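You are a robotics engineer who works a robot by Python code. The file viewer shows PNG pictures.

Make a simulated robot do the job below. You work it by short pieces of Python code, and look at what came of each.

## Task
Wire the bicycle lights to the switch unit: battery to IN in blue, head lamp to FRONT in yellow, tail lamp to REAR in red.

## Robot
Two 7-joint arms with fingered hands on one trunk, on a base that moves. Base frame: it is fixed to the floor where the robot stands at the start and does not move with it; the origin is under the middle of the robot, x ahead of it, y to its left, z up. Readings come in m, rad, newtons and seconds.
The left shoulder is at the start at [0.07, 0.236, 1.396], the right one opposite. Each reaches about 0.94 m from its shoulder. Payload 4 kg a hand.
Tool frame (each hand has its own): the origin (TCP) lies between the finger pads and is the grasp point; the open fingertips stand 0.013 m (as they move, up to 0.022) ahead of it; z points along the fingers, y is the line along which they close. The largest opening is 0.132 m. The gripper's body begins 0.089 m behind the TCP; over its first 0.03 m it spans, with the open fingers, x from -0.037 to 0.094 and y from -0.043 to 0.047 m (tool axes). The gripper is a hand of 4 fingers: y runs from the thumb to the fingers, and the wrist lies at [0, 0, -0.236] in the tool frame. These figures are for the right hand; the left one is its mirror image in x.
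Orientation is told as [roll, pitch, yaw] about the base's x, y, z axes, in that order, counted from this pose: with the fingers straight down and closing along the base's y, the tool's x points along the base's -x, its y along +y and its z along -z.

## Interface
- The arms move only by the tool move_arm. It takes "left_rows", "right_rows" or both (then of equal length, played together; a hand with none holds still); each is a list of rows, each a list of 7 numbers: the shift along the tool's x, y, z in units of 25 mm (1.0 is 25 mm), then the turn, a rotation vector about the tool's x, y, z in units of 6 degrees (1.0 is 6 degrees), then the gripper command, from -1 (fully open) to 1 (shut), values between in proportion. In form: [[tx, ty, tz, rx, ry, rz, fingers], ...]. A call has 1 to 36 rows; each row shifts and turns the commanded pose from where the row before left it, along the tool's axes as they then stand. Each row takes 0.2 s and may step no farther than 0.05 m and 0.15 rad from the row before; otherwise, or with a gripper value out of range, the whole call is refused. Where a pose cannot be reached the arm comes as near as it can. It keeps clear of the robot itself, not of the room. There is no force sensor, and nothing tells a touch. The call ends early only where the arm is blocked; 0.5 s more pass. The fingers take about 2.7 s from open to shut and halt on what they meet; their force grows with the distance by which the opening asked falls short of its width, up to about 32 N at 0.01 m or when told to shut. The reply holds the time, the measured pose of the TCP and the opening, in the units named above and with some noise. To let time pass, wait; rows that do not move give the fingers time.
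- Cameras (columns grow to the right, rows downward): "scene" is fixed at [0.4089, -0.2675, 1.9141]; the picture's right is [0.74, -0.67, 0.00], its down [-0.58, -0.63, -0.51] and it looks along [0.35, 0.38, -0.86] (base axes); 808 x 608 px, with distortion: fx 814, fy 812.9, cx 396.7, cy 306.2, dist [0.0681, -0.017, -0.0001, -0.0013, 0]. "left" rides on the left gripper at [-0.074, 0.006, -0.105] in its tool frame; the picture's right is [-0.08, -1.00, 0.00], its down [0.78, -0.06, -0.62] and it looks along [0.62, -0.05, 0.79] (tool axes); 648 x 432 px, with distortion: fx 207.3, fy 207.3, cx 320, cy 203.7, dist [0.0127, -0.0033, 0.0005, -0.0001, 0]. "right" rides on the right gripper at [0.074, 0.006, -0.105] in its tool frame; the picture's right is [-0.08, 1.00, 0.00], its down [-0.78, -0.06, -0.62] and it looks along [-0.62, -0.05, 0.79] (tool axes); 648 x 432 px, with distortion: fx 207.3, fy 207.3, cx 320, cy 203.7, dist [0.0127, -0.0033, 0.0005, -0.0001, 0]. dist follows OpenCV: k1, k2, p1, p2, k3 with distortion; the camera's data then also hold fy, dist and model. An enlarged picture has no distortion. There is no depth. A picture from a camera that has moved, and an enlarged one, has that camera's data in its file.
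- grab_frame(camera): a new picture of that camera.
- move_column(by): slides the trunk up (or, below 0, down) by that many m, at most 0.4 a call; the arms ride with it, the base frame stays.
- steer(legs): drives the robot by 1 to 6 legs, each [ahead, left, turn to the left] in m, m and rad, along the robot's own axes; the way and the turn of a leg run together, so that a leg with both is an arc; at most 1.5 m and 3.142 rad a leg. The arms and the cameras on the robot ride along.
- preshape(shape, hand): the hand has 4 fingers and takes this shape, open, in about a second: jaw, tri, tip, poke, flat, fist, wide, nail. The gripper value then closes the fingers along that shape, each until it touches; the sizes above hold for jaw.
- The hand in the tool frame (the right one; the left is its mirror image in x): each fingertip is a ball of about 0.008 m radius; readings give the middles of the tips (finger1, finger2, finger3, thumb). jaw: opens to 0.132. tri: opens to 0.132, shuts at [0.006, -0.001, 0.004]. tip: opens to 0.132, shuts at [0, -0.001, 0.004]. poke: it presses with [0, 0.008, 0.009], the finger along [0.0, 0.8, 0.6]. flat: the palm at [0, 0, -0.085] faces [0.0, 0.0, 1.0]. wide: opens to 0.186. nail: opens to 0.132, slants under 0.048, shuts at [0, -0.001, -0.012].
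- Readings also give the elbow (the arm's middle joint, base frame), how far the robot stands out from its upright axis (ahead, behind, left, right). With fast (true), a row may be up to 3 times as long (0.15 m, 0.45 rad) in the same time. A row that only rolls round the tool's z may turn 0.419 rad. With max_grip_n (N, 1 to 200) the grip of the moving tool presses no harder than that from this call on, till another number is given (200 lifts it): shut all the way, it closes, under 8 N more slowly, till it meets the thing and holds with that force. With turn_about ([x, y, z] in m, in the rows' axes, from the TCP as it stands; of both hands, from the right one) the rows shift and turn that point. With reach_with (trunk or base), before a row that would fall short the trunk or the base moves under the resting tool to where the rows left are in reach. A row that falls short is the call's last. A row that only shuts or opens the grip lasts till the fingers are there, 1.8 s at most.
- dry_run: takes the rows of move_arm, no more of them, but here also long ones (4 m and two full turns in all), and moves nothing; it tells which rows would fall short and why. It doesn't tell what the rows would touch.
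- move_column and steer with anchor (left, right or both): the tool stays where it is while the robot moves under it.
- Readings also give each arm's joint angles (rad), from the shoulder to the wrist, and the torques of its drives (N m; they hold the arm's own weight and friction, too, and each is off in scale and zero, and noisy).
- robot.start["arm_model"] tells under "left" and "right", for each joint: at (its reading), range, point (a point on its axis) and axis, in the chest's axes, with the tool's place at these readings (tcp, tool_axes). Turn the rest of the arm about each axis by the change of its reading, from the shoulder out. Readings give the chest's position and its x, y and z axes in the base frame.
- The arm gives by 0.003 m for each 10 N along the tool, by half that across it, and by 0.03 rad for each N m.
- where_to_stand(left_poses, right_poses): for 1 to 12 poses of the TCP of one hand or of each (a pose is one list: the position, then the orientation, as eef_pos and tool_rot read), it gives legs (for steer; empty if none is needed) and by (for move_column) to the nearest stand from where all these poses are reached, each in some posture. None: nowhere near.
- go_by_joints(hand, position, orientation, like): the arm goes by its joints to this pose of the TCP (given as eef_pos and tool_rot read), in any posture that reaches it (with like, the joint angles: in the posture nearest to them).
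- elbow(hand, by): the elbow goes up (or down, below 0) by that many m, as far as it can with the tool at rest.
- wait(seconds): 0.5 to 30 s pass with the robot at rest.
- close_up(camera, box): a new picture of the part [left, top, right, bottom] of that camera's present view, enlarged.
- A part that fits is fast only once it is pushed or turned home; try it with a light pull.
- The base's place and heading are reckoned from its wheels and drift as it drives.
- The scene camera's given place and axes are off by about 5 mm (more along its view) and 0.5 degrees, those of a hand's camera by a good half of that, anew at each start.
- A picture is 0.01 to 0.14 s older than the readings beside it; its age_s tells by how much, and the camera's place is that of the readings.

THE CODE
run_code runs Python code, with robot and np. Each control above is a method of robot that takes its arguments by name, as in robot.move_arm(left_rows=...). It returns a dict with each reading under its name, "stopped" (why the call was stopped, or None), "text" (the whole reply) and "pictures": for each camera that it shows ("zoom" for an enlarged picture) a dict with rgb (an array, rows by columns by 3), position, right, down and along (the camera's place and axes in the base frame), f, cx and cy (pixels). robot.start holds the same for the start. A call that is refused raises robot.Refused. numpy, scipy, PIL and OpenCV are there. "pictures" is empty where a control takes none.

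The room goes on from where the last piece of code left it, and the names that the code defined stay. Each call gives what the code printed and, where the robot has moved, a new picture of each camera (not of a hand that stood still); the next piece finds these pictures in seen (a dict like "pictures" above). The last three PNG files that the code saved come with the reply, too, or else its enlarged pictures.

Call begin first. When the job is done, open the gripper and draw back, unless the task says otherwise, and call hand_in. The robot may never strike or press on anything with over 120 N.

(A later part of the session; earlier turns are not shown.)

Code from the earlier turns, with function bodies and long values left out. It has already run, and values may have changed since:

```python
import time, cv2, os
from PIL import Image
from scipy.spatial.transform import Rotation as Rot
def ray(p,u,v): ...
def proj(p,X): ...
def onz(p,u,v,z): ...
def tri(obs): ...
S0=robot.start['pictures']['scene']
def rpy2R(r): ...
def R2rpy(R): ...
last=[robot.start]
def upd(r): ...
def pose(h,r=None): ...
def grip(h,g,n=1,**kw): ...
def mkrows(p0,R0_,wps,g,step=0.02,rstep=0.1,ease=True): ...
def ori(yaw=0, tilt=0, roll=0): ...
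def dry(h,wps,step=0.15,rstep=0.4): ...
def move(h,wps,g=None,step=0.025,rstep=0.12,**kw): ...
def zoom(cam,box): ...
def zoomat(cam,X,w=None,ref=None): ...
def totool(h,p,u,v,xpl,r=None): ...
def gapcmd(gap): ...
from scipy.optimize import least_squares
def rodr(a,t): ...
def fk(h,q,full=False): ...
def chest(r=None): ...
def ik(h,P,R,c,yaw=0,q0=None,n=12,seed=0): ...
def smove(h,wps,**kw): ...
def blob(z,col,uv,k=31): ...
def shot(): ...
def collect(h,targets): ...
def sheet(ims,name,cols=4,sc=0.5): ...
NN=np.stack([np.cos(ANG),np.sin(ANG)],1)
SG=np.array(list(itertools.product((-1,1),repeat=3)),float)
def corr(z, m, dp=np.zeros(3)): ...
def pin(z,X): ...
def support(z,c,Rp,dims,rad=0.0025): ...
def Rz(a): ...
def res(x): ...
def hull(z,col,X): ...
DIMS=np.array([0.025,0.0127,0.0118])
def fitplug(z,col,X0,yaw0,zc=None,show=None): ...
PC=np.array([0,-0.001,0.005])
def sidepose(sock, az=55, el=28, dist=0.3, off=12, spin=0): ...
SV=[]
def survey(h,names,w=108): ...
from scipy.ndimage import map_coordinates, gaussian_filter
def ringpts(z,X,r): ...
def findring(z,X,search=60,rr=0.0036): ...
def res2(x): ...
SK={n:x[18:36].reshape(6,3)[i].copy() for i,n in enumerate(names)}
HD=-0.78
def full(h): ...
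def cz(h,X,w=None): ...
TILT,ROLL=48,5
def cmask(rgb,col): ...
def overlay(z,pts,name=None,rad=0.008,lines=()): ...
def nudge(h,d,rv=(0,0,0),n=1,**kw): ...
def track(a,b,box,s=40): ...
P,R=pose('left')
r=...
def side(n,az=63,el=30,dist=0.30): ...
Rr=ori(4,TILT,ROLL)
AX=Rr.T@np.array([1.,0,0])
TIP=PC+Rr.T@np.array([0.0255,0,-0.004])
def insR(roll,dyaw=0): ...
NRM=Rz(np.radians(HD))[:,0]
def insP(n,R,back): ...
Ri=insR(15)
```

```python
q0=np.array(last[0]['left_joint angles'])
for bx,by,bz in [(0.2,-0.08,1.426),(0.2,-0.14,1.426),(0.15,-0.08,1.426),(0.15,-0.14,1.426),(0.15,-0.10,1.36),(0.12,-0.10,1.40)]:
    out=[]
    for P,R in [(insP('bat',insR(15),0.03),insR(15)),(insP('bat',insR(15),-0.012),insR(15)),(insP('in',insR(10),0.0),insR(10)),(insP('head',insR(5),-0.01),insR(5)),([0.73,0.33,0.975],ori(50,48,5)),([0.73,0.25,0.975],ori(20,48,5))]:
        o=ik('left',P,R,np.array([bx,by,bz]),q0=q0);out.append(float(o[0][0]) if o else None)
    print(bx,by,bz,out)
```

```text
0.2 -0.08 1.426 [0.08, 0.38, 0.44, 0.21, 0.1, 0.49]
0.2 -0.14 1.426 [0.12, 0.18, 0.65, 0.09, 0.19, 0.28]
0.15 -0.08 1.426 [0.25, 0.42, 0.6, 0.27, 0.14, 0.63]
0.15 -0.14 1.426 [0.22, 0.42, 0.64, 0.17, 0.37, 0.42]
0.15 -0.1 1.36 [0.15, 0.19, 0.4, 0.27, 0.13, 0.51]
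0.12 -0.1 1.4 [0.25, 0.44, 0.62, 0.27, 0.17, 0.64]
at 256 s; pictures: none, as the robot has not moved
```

```python
r=upd(robot.steer(legs=[[-0.065,-0.11,0]]));print(r['robot x, y, heading'],r['left_eef_pos'],r['right_eef_pos'])
side('bat')
r=smove('left',[([0.74,0.0,1.03],ori(10,TILT,10)),(insP('bat',Ri,0.05),Ri)],step=0.012,rstep=0.06)
def reloc(pairs):
    global SK
    obs=[]
    for h,n in pairs:
        z=cz(h,SK[n]);uv,sc=findring(z,SK[n],search=60);obs.append((z,n,uv));print(h,n,round(sc),np.round(uv-pin(z,SK[n])[0][0],1))
    s=least_squares(lambda d:np.r_[np.concatenate([(pin(z,SK[n]+d)[0][0]-uv)*pin(z,SK[n])[1][0]/z['f']/0.0006 for z,n,uv in obs]),d[2]/0.0005],np.zeros(3),loss='soft_l1',x_scale=0.001)
    print('shift mm',s.x*1000,'res',np.round(s.fun,1));SK={n:SK[n]+s.x for n in SK}
reloc([('left','bat'),('left','front'),('right','bat'),('right','front')])
r=smove('left',[(insP('bat',Ri,0.018),Ri)],step=0.008)
print(r['left_joint angles'],r['left_fingertips'])
def views(n,back=0.02):
    X=SK[n]-NRM*back
    return cz('left',X),cz('right',X)
zl,zr=views('bat',0.03)
Image.fromarray(zl['rgb']).save('a.png');Image.fromarray(zr['rgb']).save('b.png')
```

```text
[0.1412, -0.0977, 0.001] [0.6864, 0.0309, 1.0184] [0.7039, -0.372, 1.0511]
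right at [ 0.77   -0.2569  1.0514] err mm [1.9 1.1 0.1] deg [-0.1  0.   0.1] gap 0.0047
left at [ 0.7784 -0.0921  1.0154] err mm [-2.1 -1.  -1.2] deg [ 0.1 -0.2  0.2] gap 0.0087
left bat 63 [-14.2   8.8]
left front 79 [-8.   7.8]
right bat 34 [-3.5 -0.5]
right front 28 [-2.2  0.5]
shift mm [-0.4067  1.4543 -0.447 ] res [ 0.4 -0.5  0.1 -0.5 -0.5 -0.  -0.6 -0.1 -0.9]
left at [ 0.8141 -0.0883  1.0176] err mm [2.  1.8 1.4] deg [-0.1  0.2  0.1] gap 0.0087
[1.567, -0.127, -2.21, 1.321, -1.155, -0.714, -1.639] [[-0.023, 0.0782, 0.0042], [-0.0001, 0.0109, 0.0052], [0.0229, 0.0783, 0.0033], [0.0003, -0.0141, 0.0028]]
at 267 s; pictures: scene, left, a.png, b.png
```

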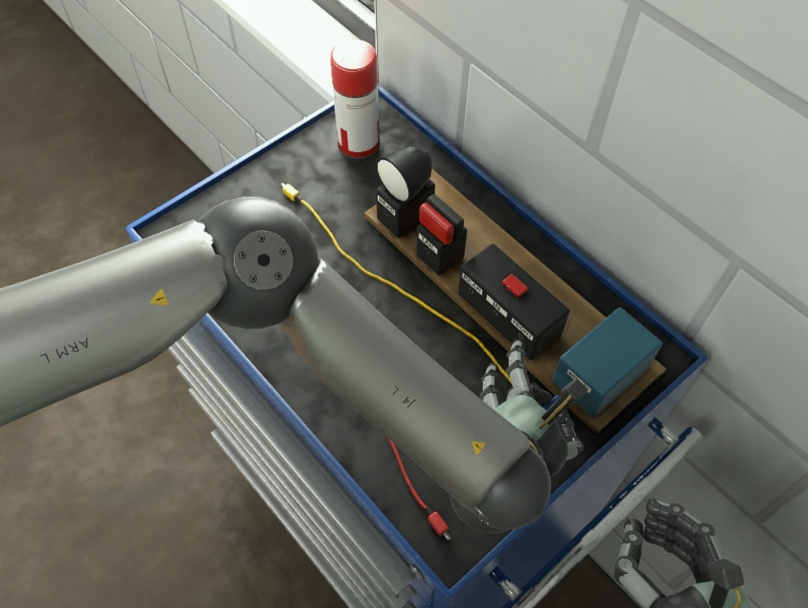

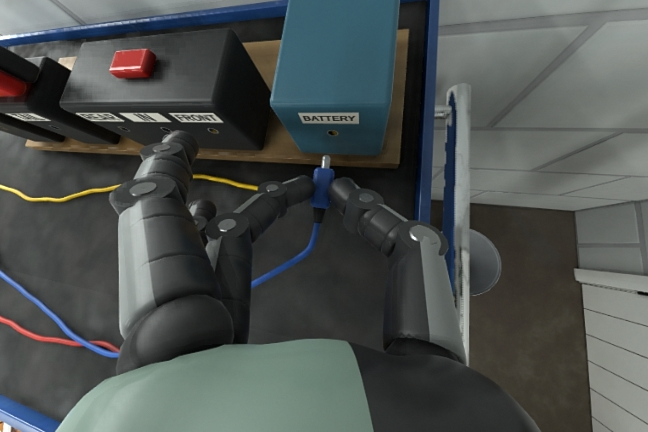

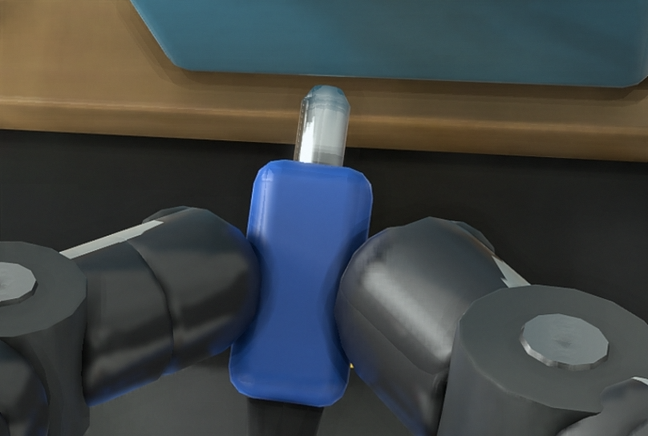

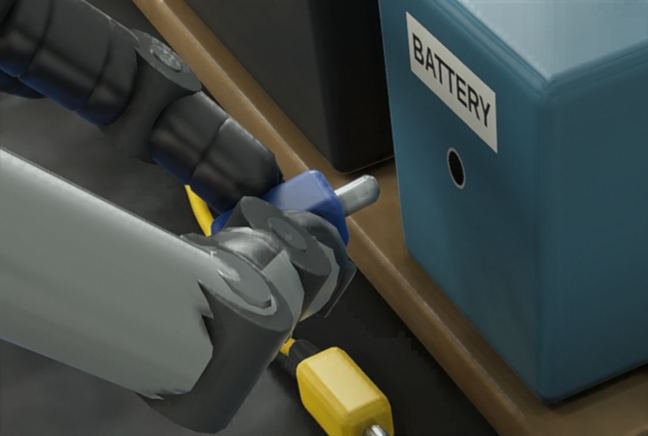

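```python
PL=0.0227
def plugmesh(c,Rp):
    a=np.linspace(0,2*np.pi,24,endpoint=False);circ=lambda x,r:np.stack([x+0*a,r*np.cos(a),r*np.sin(a)],1)
    sph=np.array([[np.cos(p)*np.cos(t),np.cos(p)*np.sin(t),np.sin(p)] for p in np.linspace(-1.57,1.57,7) for t in a[::2]])
    body=((SG*(DIMS/2-0.0025))[:,None]+0.0025*sph[None]).reshape(-1,3)
    return [c+q@Rp.T for q in (body,np.r_[circ(0.0125,0.0025),circ(PL-0.0018,0.0025),circ(PL,0.0013)],np.r_[circ(-0.0125,0.004),circ(-0.0225,0.0026)])]
def drawplug(z,c,Rp,sock=None,sc=1):
    im=cv2.resize(z['rgb'],None,fx=sc,fy=sc,interpolation=cv2.INTER_CUBIC) if sc!=1 else z['rgb'].copy()
    f=lambda X:np.round(((pin(z,X)[0]+0.5)*sc-0.5)*8).astype(np.int32)
    for q in plugmesh(c,Rp): cv2.polylines(im,[cv2.convexHull(f(q))],True,(0,255,0),1,cv2.LINE_AA,3)
    if sock is not None: cv2.polylines(im,[f(np.array([sock,sock-0.012*NRM]))],False,(255,0,255),1,cv2.LINE_AA,3)
    return im
def bodyhull(z,col,c,Rp,grow=14):
    m=np.zeros(z['rgb'].shape[:2],np.uint8);cv2.fillConvexPoly(m,cv2.convexHull(pin(z,plugmesh(c,Rp)[0])[0].astype(np.int32)),1)
    m=cv2.dilate(m,np.ones((2*grow+1,2*grow+1),np.uint8))&cmask(z['rgb'],col).astype(np.uint8)
    m=cv2.morphologyEx(m,cv2.MORPH_OPEN,np.ones((5,5),np.uint8))
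    n,lab,st,ce=cv2.connectedComponentsWithStats(m);i=1+np.argmax(st[1:,4])
    return cv2.convexHull(np.argwhere(lab==i)[:,::-1].astype(np.int32))[:,0].astype(float)
def inhand(col,zl,zr,tl,tr,br=None,roll0=0):
    global TIP,AX,PLUG
    P,R=pose('left');tip,e=tri([(zl,*tl),(zr,*tr)]);a=R@AX
    y=np.cross(R@ori(4,TILT,ROLL).T@np.array([0,0,1.]),a);y/=np.linalg.norm(y);R0p=np.stack([a,y,np.cross(a,y)],1)@rodr(np.array([1.,0,0]),roll0)
    x=np.zeros(9)
    def un(x):
        Rp=R0p@Rot.from_rotvec(x[3:6]).as_matrix();return tip+x[:3]-PL*Rp[:,0],Rp
    for it in range(2):
        c,Rp=un(x);sl=np.max(bodyhull(zl,col,c,Rp,22)@NN.T,0);sr=np.max(bodyhull(zr,col,c-x[6:9]*-1,Rp,10)@NN.T,0)
        def f(x):
            c,Rp=un(x);t=c+PL*Rp[:,0];d=x[6:9]
            rr=support(zr,c+d,Rp,DIMS)-sr;rr=np.where(rr>0,1.5*np.tanh(rr/1.5)*0.6,rr)
            o=[(support(zl,c,Rp,DIMS)-sl)/2.5,rr/1.5,(pin(zl,t)[0][0]-tl)/1.5,(pin(zr,t+d)[0][0]-tr)/1.0,d/0.0004,x[3:6]/[0.15,0.1,0.1]]
            if br is not None:
                u=pin(zr,np.array([t+d,t+d-0.01*Rp[:,0]]))[0];n=(u[1]-u[0])[::-1]*[1,-1];n/=np.linalg.norm(n);o.append([(np.array(br)-u[0])@n/0.7])
            return np.concatenate(o)
        s=least_squares(f,x,x_scale=[.001]*3+[.05]*3+[.001]*3,loss='soft_l1');x=s.x
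    c,Rp=un(x);TIP=R.T@(c+PL*Rp[:,0]-P);AX=R.T@Rp[:,0];PLUG=(R.T@(c-P),R.T@Rp)
    a=Rp[:,0];print('tri err',e,'TIP',TIP,'centre',PLUG[0],'yaw',round(np.degrees(np.arctan2(a[1],a[0])),1),'pitch up',round(np.degrees(np.arcsin(a[2])),1),'turn',np.degrees(x[3:6]).round(1),'rms',np.std(s.fun).round(2))
    Image.fromarray(drawplug(zl,c,Rp)).save('a.png')
    u,v=(pin(zr,c+0.008*a)[0][0]*2).astype(int);im=drawplug(zr,c+x[6:9],Rp,sc=2);Image.fromarray(im[max(v-250,0):v+250,max(u-350,0):u+350]).save('b.png')
inhand('blue',zl,zr,(327,86),(377,186),(339,201))
```

```text
tri err [0.0009, 0.0009] TIP [-0.0149 -0.0036  0.0267] centre [ 0.0009 -0.002   0.0105] yaw -1.4 pitch up 1.7 turn [ 1.6 -2.  -0.4] rms 0.87
at 267 s; pictures: a.png, b.png
```

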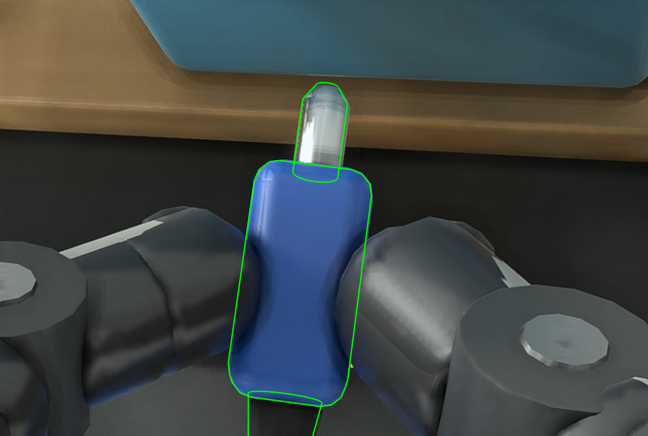

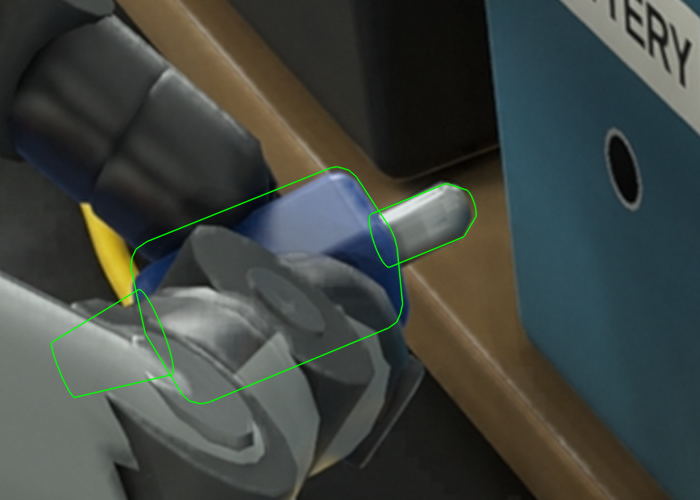

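```python
REF={}
def setref(zl,zr,tl,tr):
    tl=np.array(tl,float);tr=np.array(tr,float)
    REF['l']=(zl,tl);REF['r']=(zr,tr)
def findtip(h,z,guess):
    z0,t0=REF[h]
    box=(-65,55,55,130) if h=='l' else (-72,-20,-12,26)
    x0,y0,x1,y1=[int(round(v)) for v in (t0[0]+box[0],t0[1]+box[1],t0[0]+box[2],t0[1]+box[3])]
    col=REF['col'];ch=lambda im:gaussian_filter(cmask(im,col).astype(np.float32),1.0) if h=='l' else im
    T=ch(z0['rgb'])[y0:y1,x0:x1];d=np.round(guess-t0).astype(int);s=28
    X0,Y0=max(x0+d[0]-s,0),max(y0+d[1]-s,0)
    m=cv2.matchTemplate(np.ascontiguousarray(ch(z['rgb'])[Y0:y1+d[1]+s,X0:x1+d[0]+s]),np.ascontiguousarray(T),cv2.TM_CCOEFF_NORMED);_,v,_,(i,j)=cv2.minMaxLoc(m);e=np.array([i,j],float)
    if 0<i<m.shape[1]-1: e[0]+=0.5*(m[j,i-1]-m[j,i+1])/(m[j,i-1]-2*m[j,i]+m[j,i+1])
    if 0<j<m.shape[0]-1: e[1]+=0.5*(m[j-1,i]-m[j+1,i])/(m[j-1,i]-2*m[j,i]+m[j+1,i])
    return t0+e+[X0-x0,Y0-y0],v
LAT=np.array([-NRM[1],NRM[0],0]);BF=np.stack([NRM,LAT,[0,0,1.]])
RING={}
def rel(n,save=True,ring=True):
    P,R=pose('left');T=P+R@TIP
    zl=cz('left',T);zr=cz('right',SK[n]-0.012*NRM);eq=[];ims=[];info=[]
    for h,z in (('l',zl),('r',zr)):
        t,v=findtip(h,z,pin(z,T)[0][0])
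        if ring or h=='l': uv,sc=findring(z,SK[n],search=24)
        if h=='r':
            if ring: RING[n]=uv-pin(z,SK[n])[0][0]
            else: uv,sc=RING[n]+pin(z,SK[n])[0][0],0
        o,d=ray(z,*uv);S=o+d*((SK[n]-o)@d);eq.append((z,S,t));info.append((round(v,2),round(sc)))
        im=z['rgb'].copy();cv2.drawMarker(im,tuple(int(round(a)) for a in t),(0,255,0),0,10,1);cv2.drawMarker(im,tuple(int(round(a)) for a in uv),(255,0,255),0,10,1);ims.append(im)
    s=least_squares(lambda d:np.concatenate([(pin(z,S+d)[0][0]-t)*w for (z,S,t),w in zip(eq,(0.7,1))]),T-SK[n],x_scale=0.001)
    d=BF@s.x;print('tip-socket mm (in,left,up)',np.round(d*1000,2),'by readings',np.round(BF@(T-SK[n])*1000,1),'res px',np.round(np.abs(s.fun).max(),1),info)
    if save: sheet(ims,'a.png',cols=2,sc=1)
    return d
def align(n,back=0.004,tol=0.00045,it=7):
    for i in range(it):
        d=rel(n)
        if max(abs(d[1]),abs(d[2]))<tol and abs(d[0]+back)<0.0015: break
        e=np.array([-back,0,0])-d
        if abs(e[0])<0.001: e[0]=0
        nudge('left',BF.T@(e*0.85),n=max(1,int(np.linalg.norm(e)/0.004)))
    return d
REF['col']='blue';setref(zl,zr,(326,85),(376.5,186.5))
Ri=insR(15)
r=smove('left',[(insP('bat',Ri,0.010),Ri)],step=0.004)
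d=rel('bat')
```

```text
left at [ 0.8197 -0.0918  1.0168] err mm [ 0.1 -1.8 -0.1] deg [ 0.3  0.1 -0.2] gap 0.0087
tip-socket mm (in,left,up) [-11.36   0.26   0.18] by readings [-9.9 -1.9 -0.2] res px 0.4 [(1.0, 49), (0.94, 25)]
at 268 s; pictures: scene, left, a.png
```

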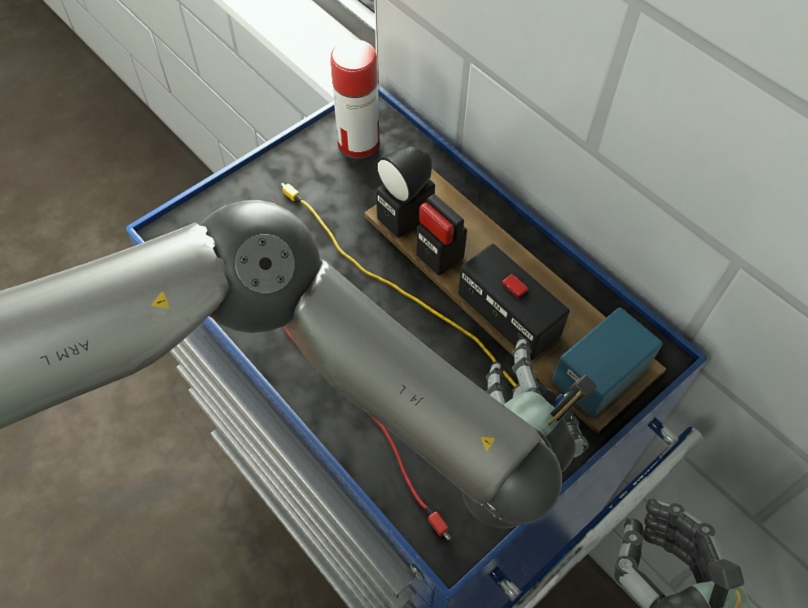

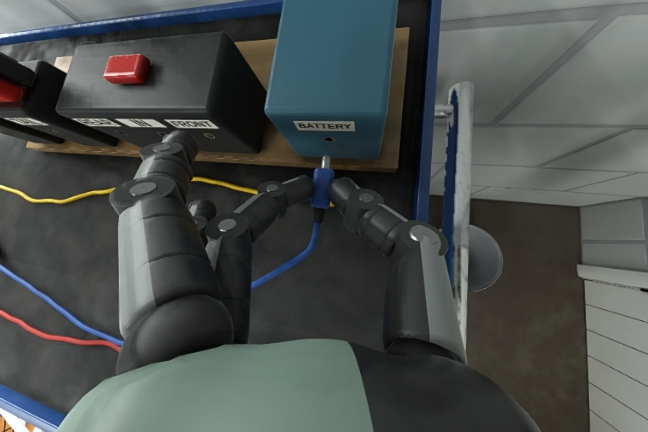

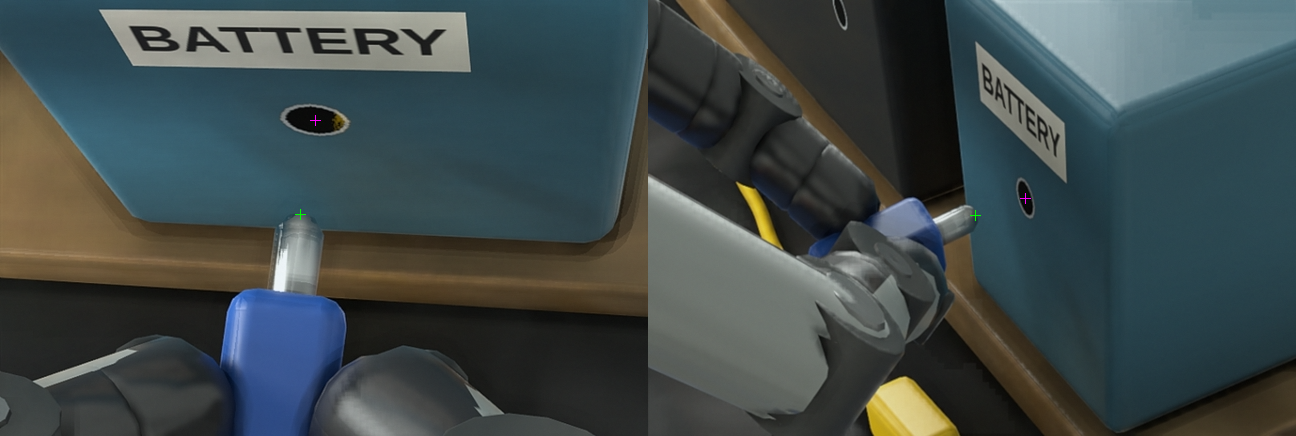

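```python
d=align('bat',back=0.0035);print(last[0]['left_joint torques'],last[0]['left_fingertips'])
```

```text
tip-socket mm (in,left,up) [-11.35   0.27   0.17] by readings [-9.9 -1.9 -0.2] res px 0.4 [(1.0, 47), (0.94, 26)]
tip-socket mm (in,left,up) [-5.16  0.03  0.24] by readings [-4.4 -1.7 -1.2] res px 0.5 [(1.0, 49), (0.8, 27)]
tip-socket mm (in,left,up) [-3.65  0.53  0.17] by readings [-1.9 -1.4  0.4] res px 0.2 [(1.0, 46), (0.78, 25)]
tip-socket mm (in,left,up) [-3.85  0.36  0.17] by readings [-2.2 -1.7  0.4] res px 0.4 [(1.0, 47), (0.77, 27)]
[21.65, -0.9, 5.1, -0.51, -0.16, -0.77, -0.13] [[-0.023, 0.0782, 0.0042], [-0.0001, 0.0109, 0.0052], [0.0229, 0.0783, 0.0033], [0.0003, -0.0141, 0.0028]]
at 270 s; pictures: scene, left, a.png
```

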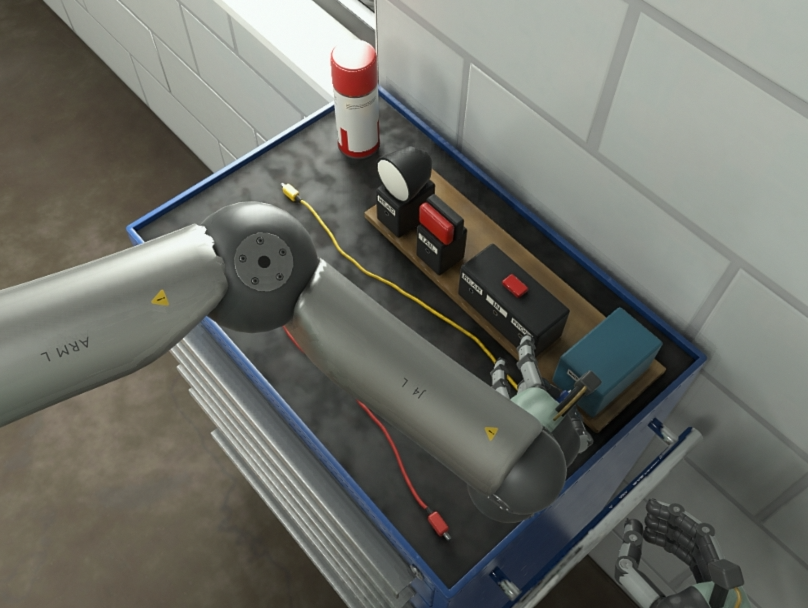

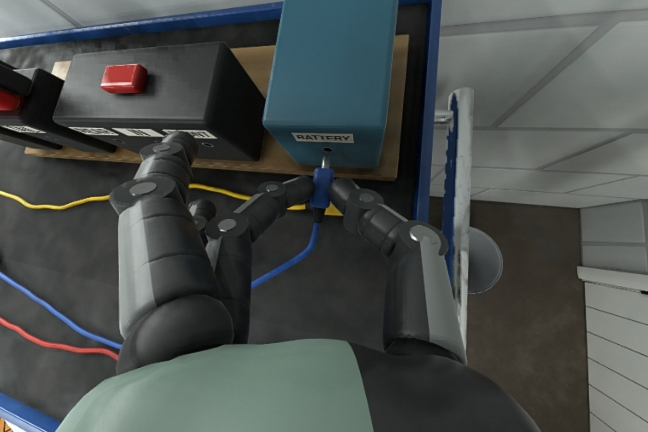

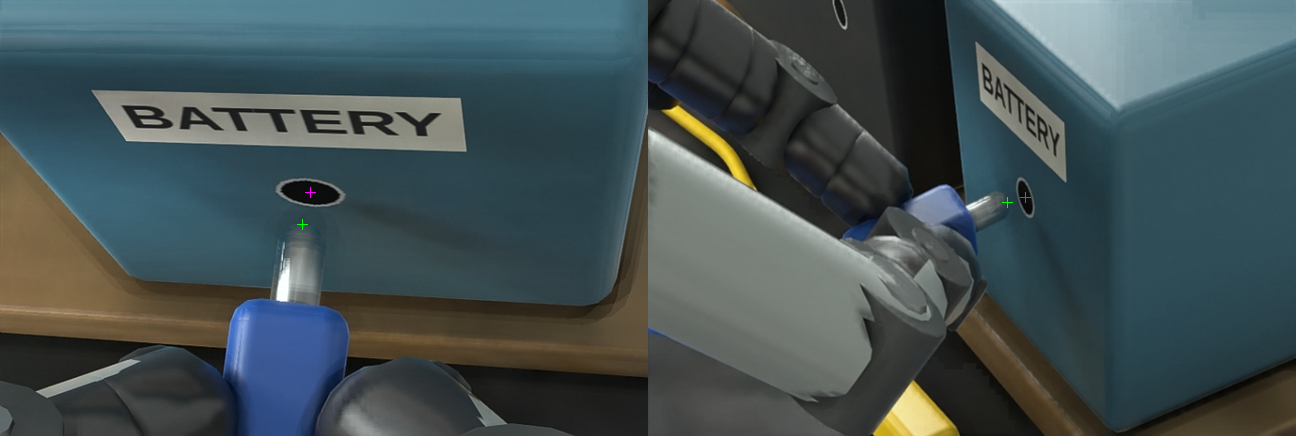

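```python
def look(n,name='a.png'):
    X=SK[n]-0.012*NRM;a,b=cz('left',X),cz('right',X);sheet([a['rgb'],b['rgb']],name,cols=2,sc=1)
    r=last[0];P,R=pose('left');print('tip by readings',np.round(BF@(P+R@TIP-SK[n])*1000,1),'torq',r['left_joint torques'],'idle',r['left_fingertips'][0]);return a,b
nudge('left',BF.T@np.array([0.0075,-0.0003,0]),n=5);look('bat');
```

```text
tip by readings [ 4.5 -2.2 -1.6] torq [23.53, -0.48, 5.07, -1.61, 0.25, -1.24, -0.11] idle [-0.023, 0.0782, 0.0042]
at 272 s; pictures: scene, left, a.png
```

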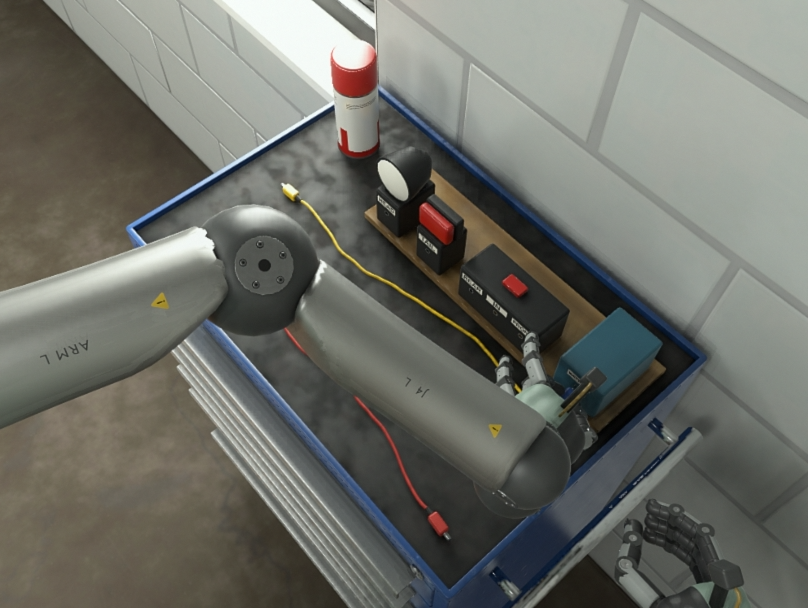

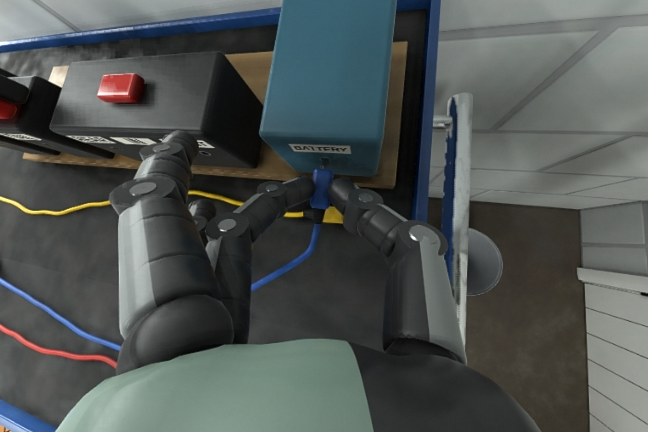

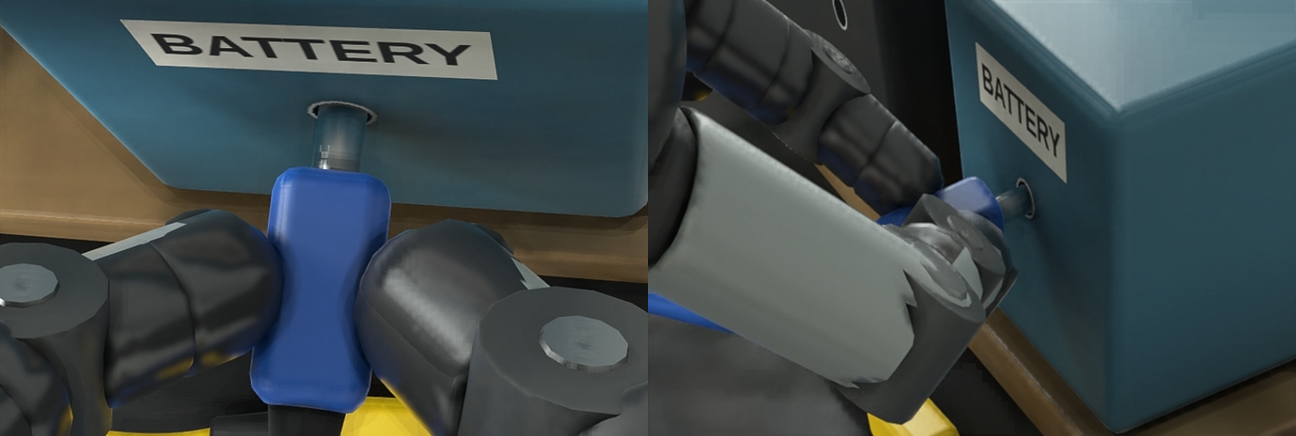

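```python
nudge('left',BF.T@np.array([0.005,0,0.0005]),n=4);look('bat','a.png')
nudge('left',BF.T@np.array([0.004,0,0]),n=4);look('bat','b.png');
```

```text
tip by readings [ 7.1 -2.2 -0. ] torq [25.01, -1.05, 4.73, -3.15, 0.72, -1.7, -0.23] idle [-0.023, 0.0782, 0.0042]
tip by readings [11.7 -2.3 -0.3] torq [25.65, 0.07, 4.72, -2.79, 0.94, -2.03, -0.08] idle [-0.023, 0.0782, 0.0042]
at 274 s; pictures: scene, left, a.png, b.png
```

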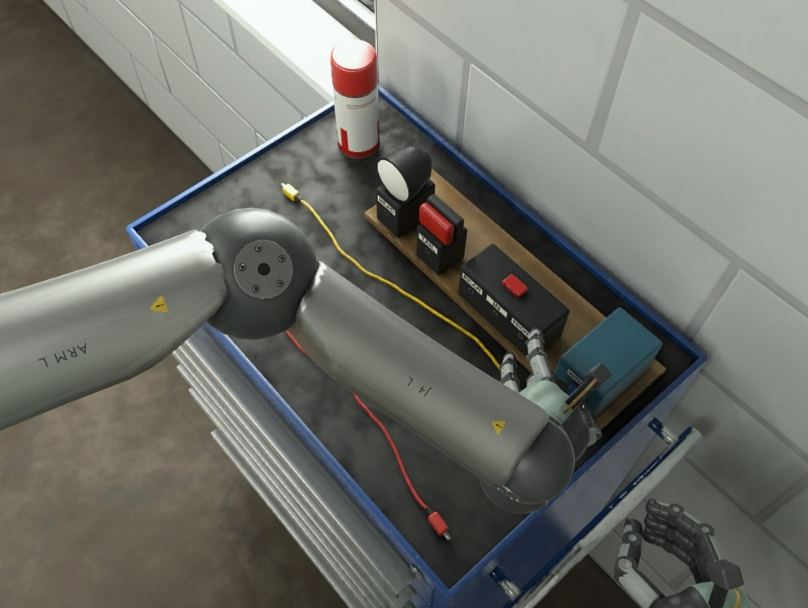

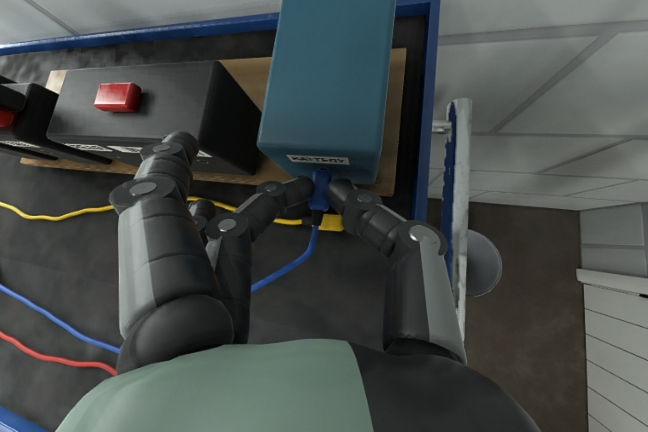

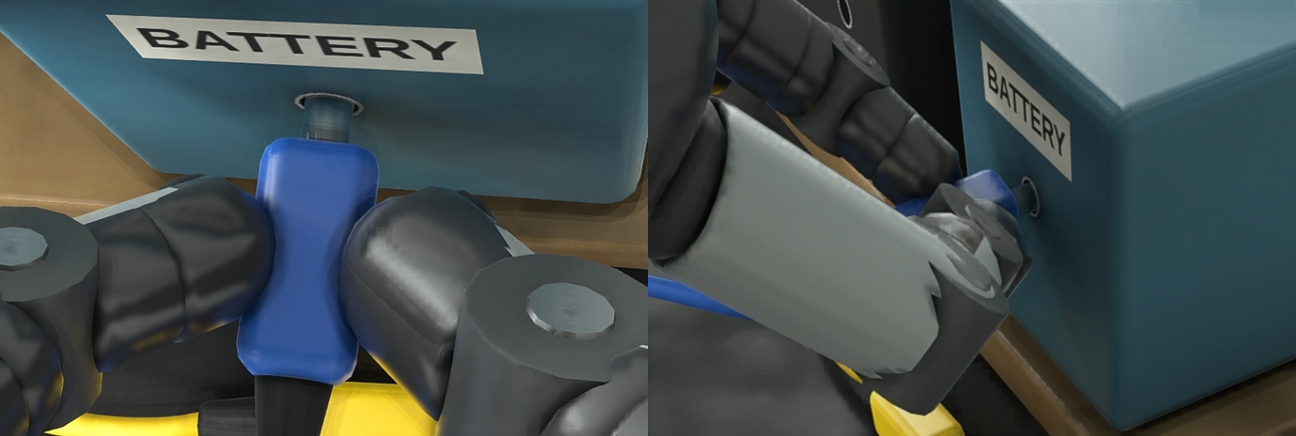

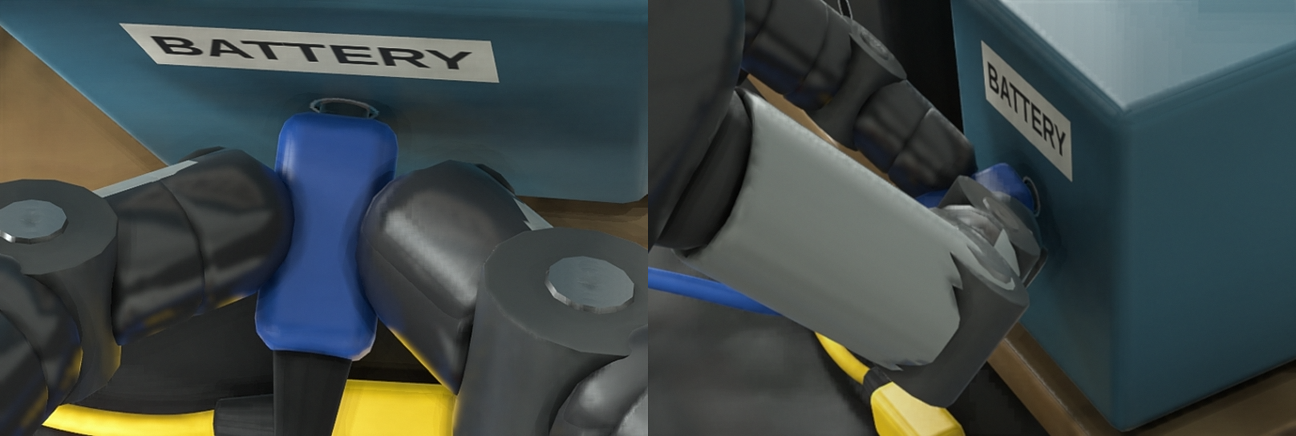

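```python
BOXH=[365,180,500,281.6]
sv=[s for s in SV if s['h']=='scene']
def boardcheck():
    out=[]
    for s in (sv[0],sv[5]):
        z0=s['z'];f=z0['f']
        cx=(404-z0['cx'])/f;cy=(304-z0['cy'])/f;X=z0['position']+z0['along']+cx*z0['right']+cy*z0['down']
        z=zoomat('scene',X,w=135,ref=S0)
        box=(380,60,640,200) if s['n']=='head' else (640,60,800,400)
        d,v=track(z0['rgb'],z['rgb'],box,s=25);out.append((s['n'],np.round(d-[z['cx']-z0['cx'],z['cy']-z0['cy']],1),v))
    print('board shift px',out);return z
boardcheck()
nudge('left',BF.T@np.array([0.003,0,0]),n=3);look('bat','b.png');
```

```text
board shift px [('head', array([-0.1,  0.1]), 1.0), ('bat', array([ 1.9, -1. ]), 0.99)]
tip by readings [12.3 -3.4  0.2] torq [25.27, -0.22, 4.43, -2.58, 1.01, -1.92, -0.18] idle [-0.023, 0.0782, 0.0042]
at 275 s; pictures: scene, b.png
```

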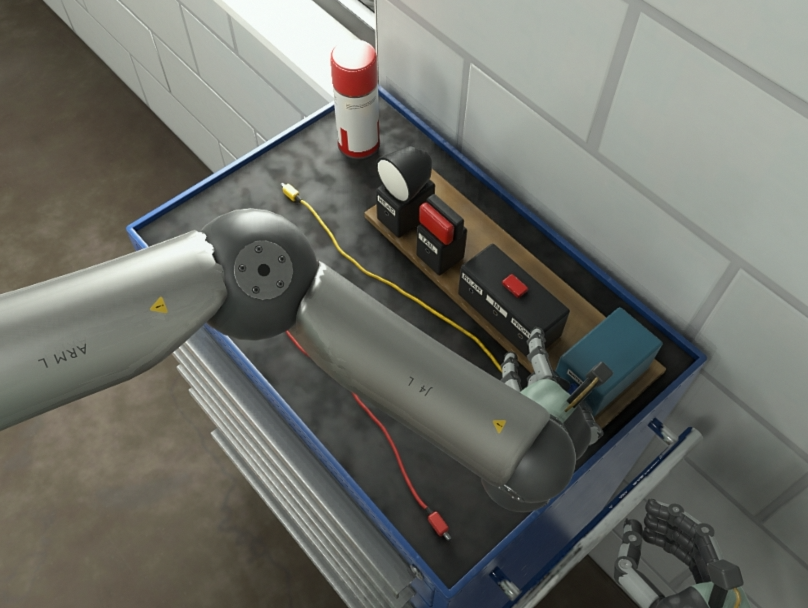

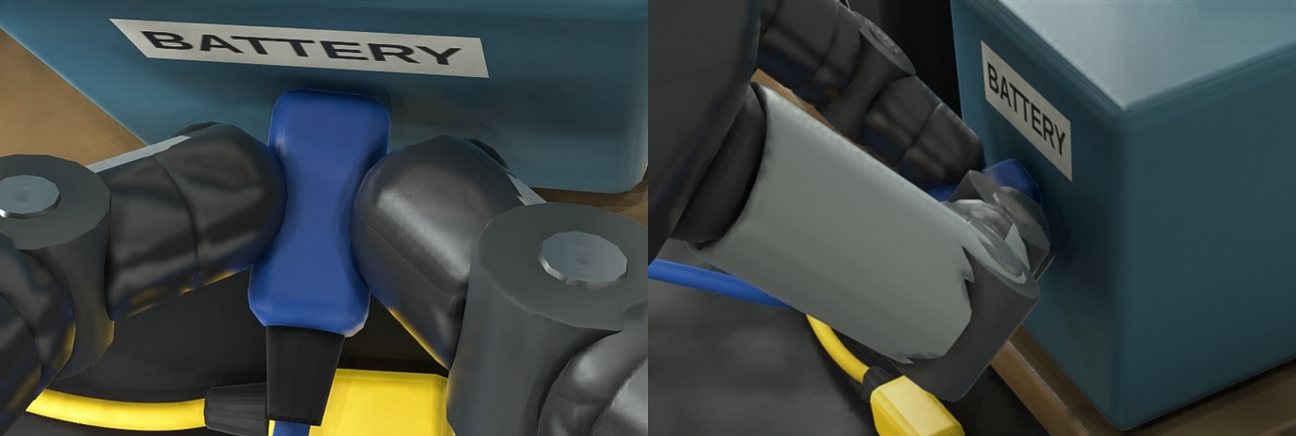

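```python
a0,b0=cz('left',SK['bat']-0.012*NRM),cz('right',SK['bat']-0.012*NRM)
nudge('left',BF.T@np.array([0.0025,0,0]),n=3);a1,b1=look('bat','b.png');boardcheck();
```

```text
tip by readings [12.8 -3.5  0.3] torq [25.57, 0.4, 3.91, -4.76, 1.42, -2.25, -0.14] idle [-0.023, 0.0782, 0.0042]
board shift px [('head', array([-0.1,  0.1]), 1.0), ('bat', array([ 2. , -0.9]), 0.99)]
at 276 s; pictures: scene, b.png
```

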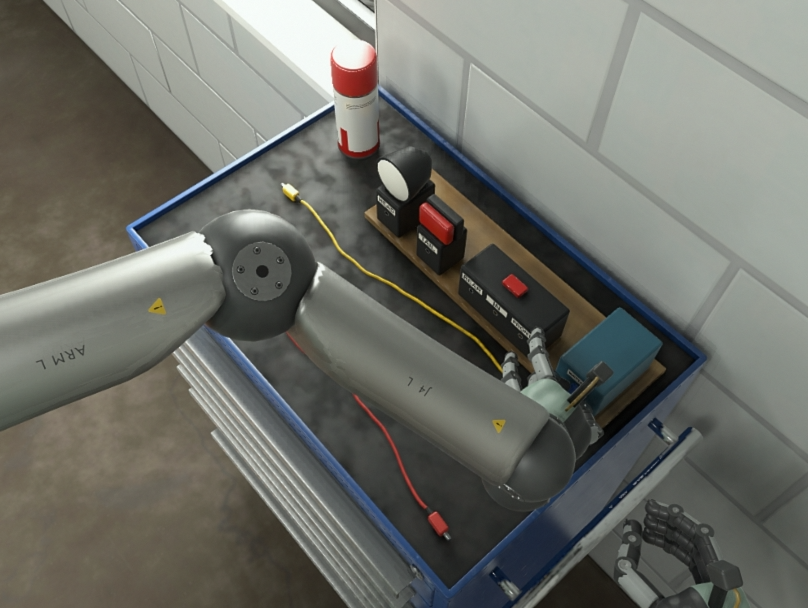

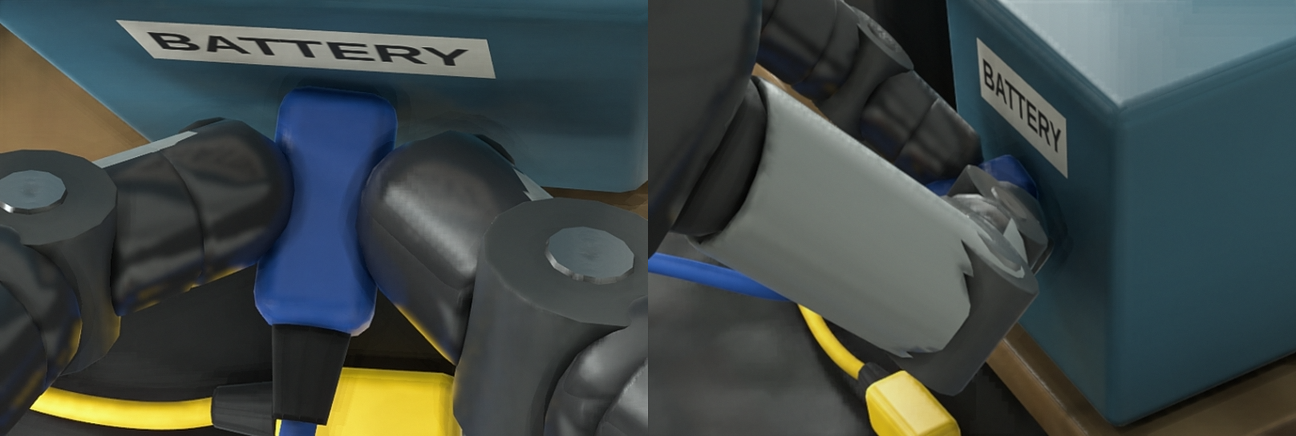

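```python
nudge('left',BF.T@np.array([-0.0065,0,0]),n=3);look('bat','a.png')
nudge('left',BF.T@np.array([-0.003,0,0]),n=3);look('bat','b.png');
```

```text
tip by readings [12.2 -3.3  0.6] torq [22.95, -0.08, 4.77, -1.44, 0.45, -1.0, -0.11] idle [-0.023, 0.0782, 0.0042]
tip by readings [11.8 -3.1  0.6] torq [20.66, -1.82, 5.04, -0.25, 0.13, -0.64, -0.16] idle [-0.023, 0.0782, 0.0042]
at 277 s; pictures: scene, a.png, b.png
```

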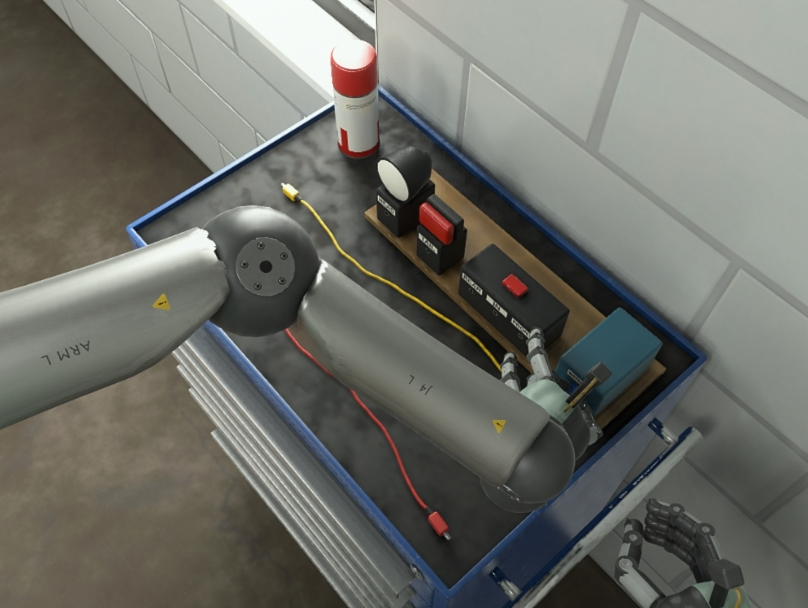

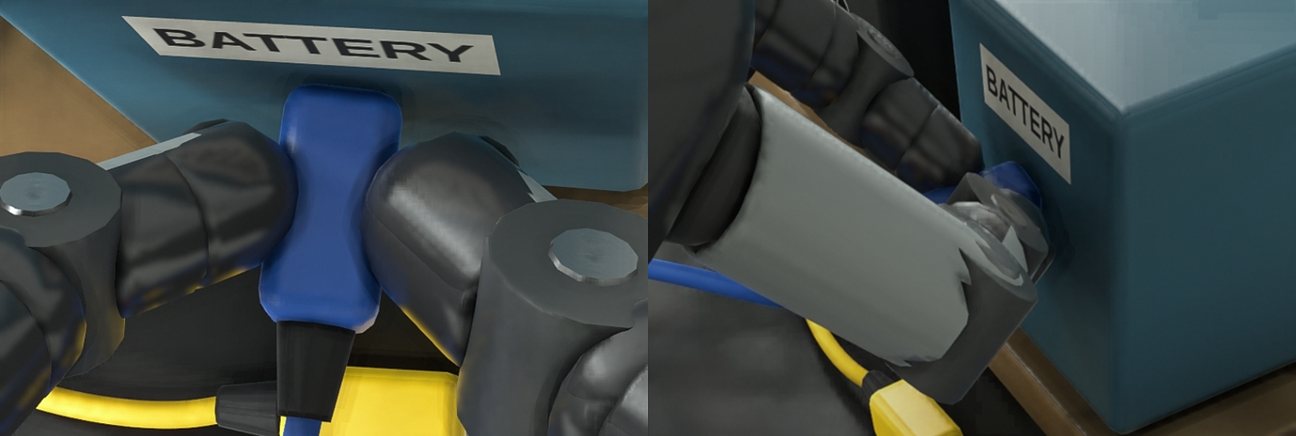

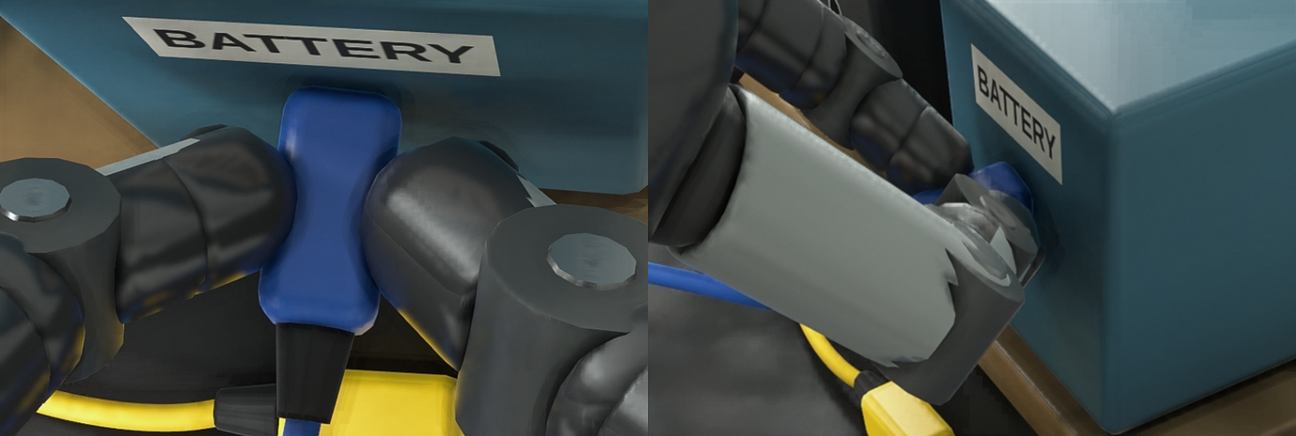

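```python
nudge('left',BF.T@np.array([-0.0015,0,0]),n=2);look('bat','a.png')
nudge('left',BF.T@np.array([0.008,0,0]),n=4);look('bat','b.png')
nudge('left',BF.T@np.array([-0.005,0,0]),n=3)
r=grip('left',gapcmd(0.026),n=3);print(r['left_fingertips'])
nudge('left',BF.T@np.array([-0.008,0,0.012]),n=3)
nudge('left',BF.T@np.array([-0.012,0,0.03]),n=3)
look('bat','c.png');
```

```text
tip by readings [12.3 -1.7 -0.5] torq [20.4, -2.88, 5.7, 0.56, 0.02, -0.18, -0.2] idle [-0.023, 0.0782, 0.0042]
tip by readings [14.  -1.8  0.3] torq [23.86, -1.08, 4.89, -3.36, 1.15, -1.71, -0.2] idle [-0.0233, 0.077, 0.0045]
[[-0.0235, 0.1018, -0.0124], [0.0002, 0.023, 0.0048], [0.023, 0.1009, -0.0106], [0.0003, -0.0229, 0.0034]]
tip by readings [-8.  -3.1 43.3] torq [21.37, -0.44, 5.36, -1.04, -0.31, -0.68, -0.15] idle [-0.0231, 0.1023, -0.0118]
at 284 s; pictures: scene, left, a.png, b.png, c.png
```

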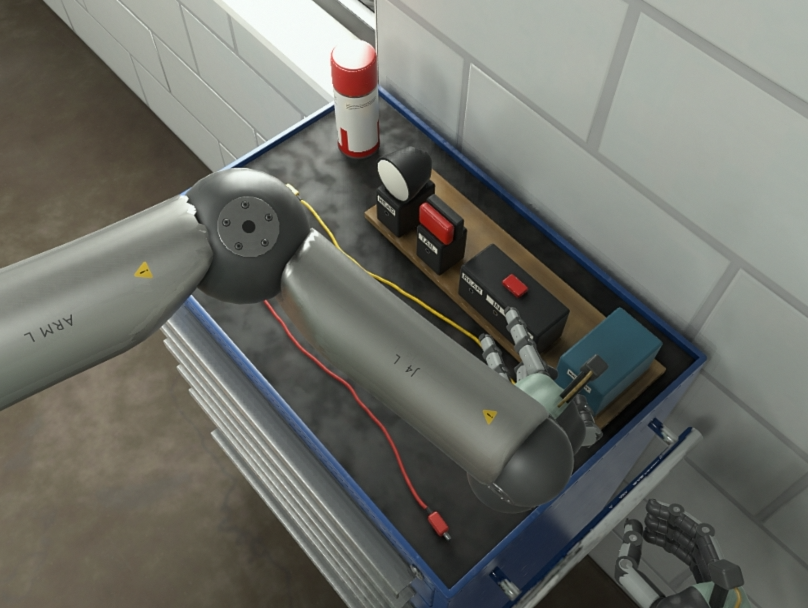

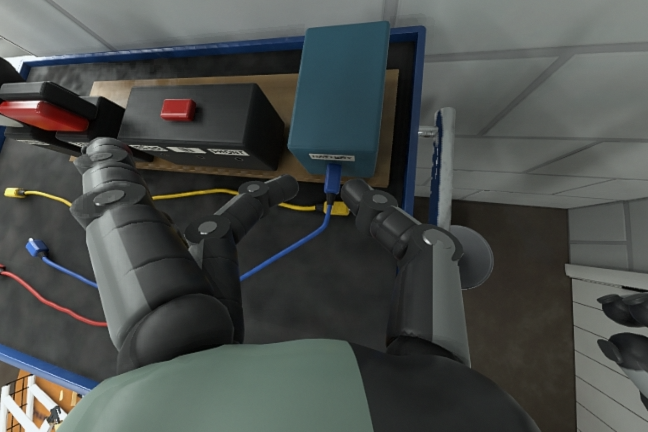

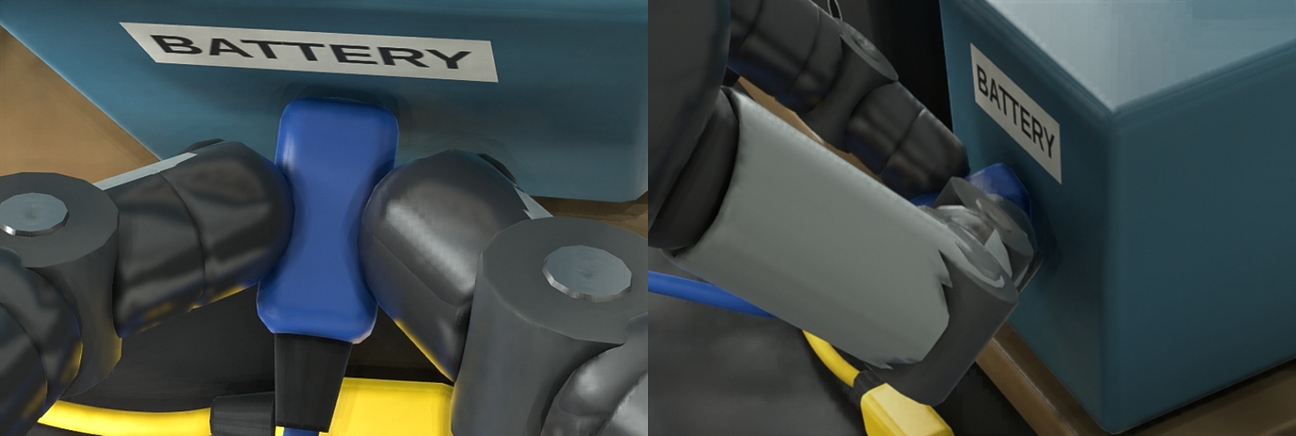

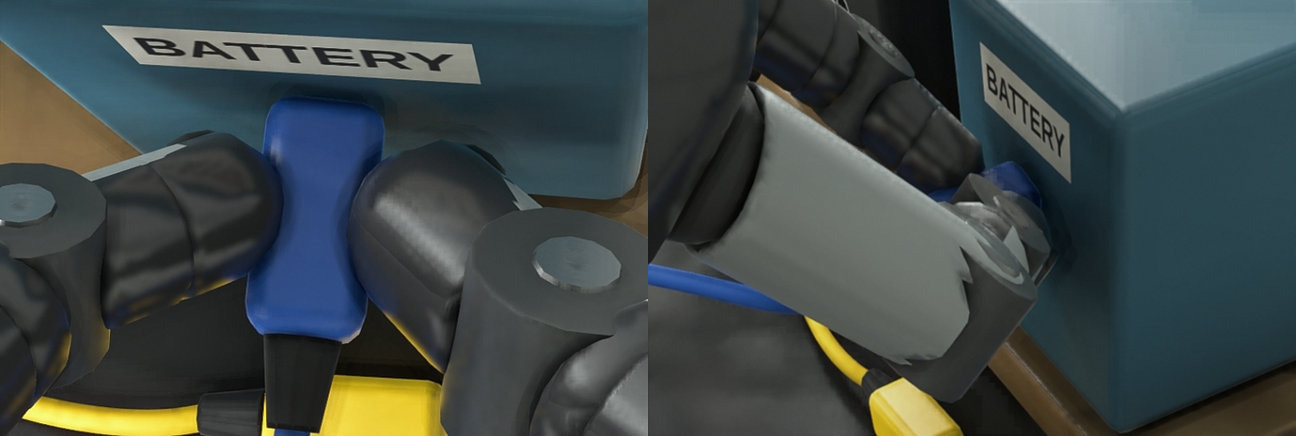

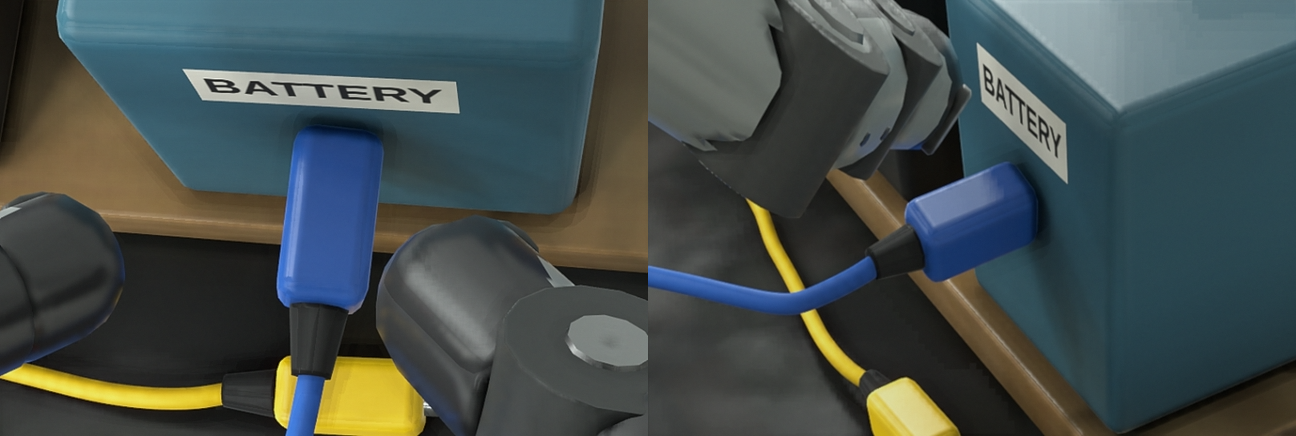

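```python
r=smove('left',[([0.78,-0.05,1.12],ori(0,48,5)),([0.76,0.25,1.12],ori(0,40,0))]);print(r['left_joint angles'])
```

```text
left at [0.7605 0.2508 1.1172] err mm [ 0.5  0.8 -2.8] deg [-0.   0.1 -0.1] gap 0.0281
[1.904, 1.176, -2.171, 2.007, -0.717, -0.48, -2.489]
at 289 s; pictures: scene, left
```

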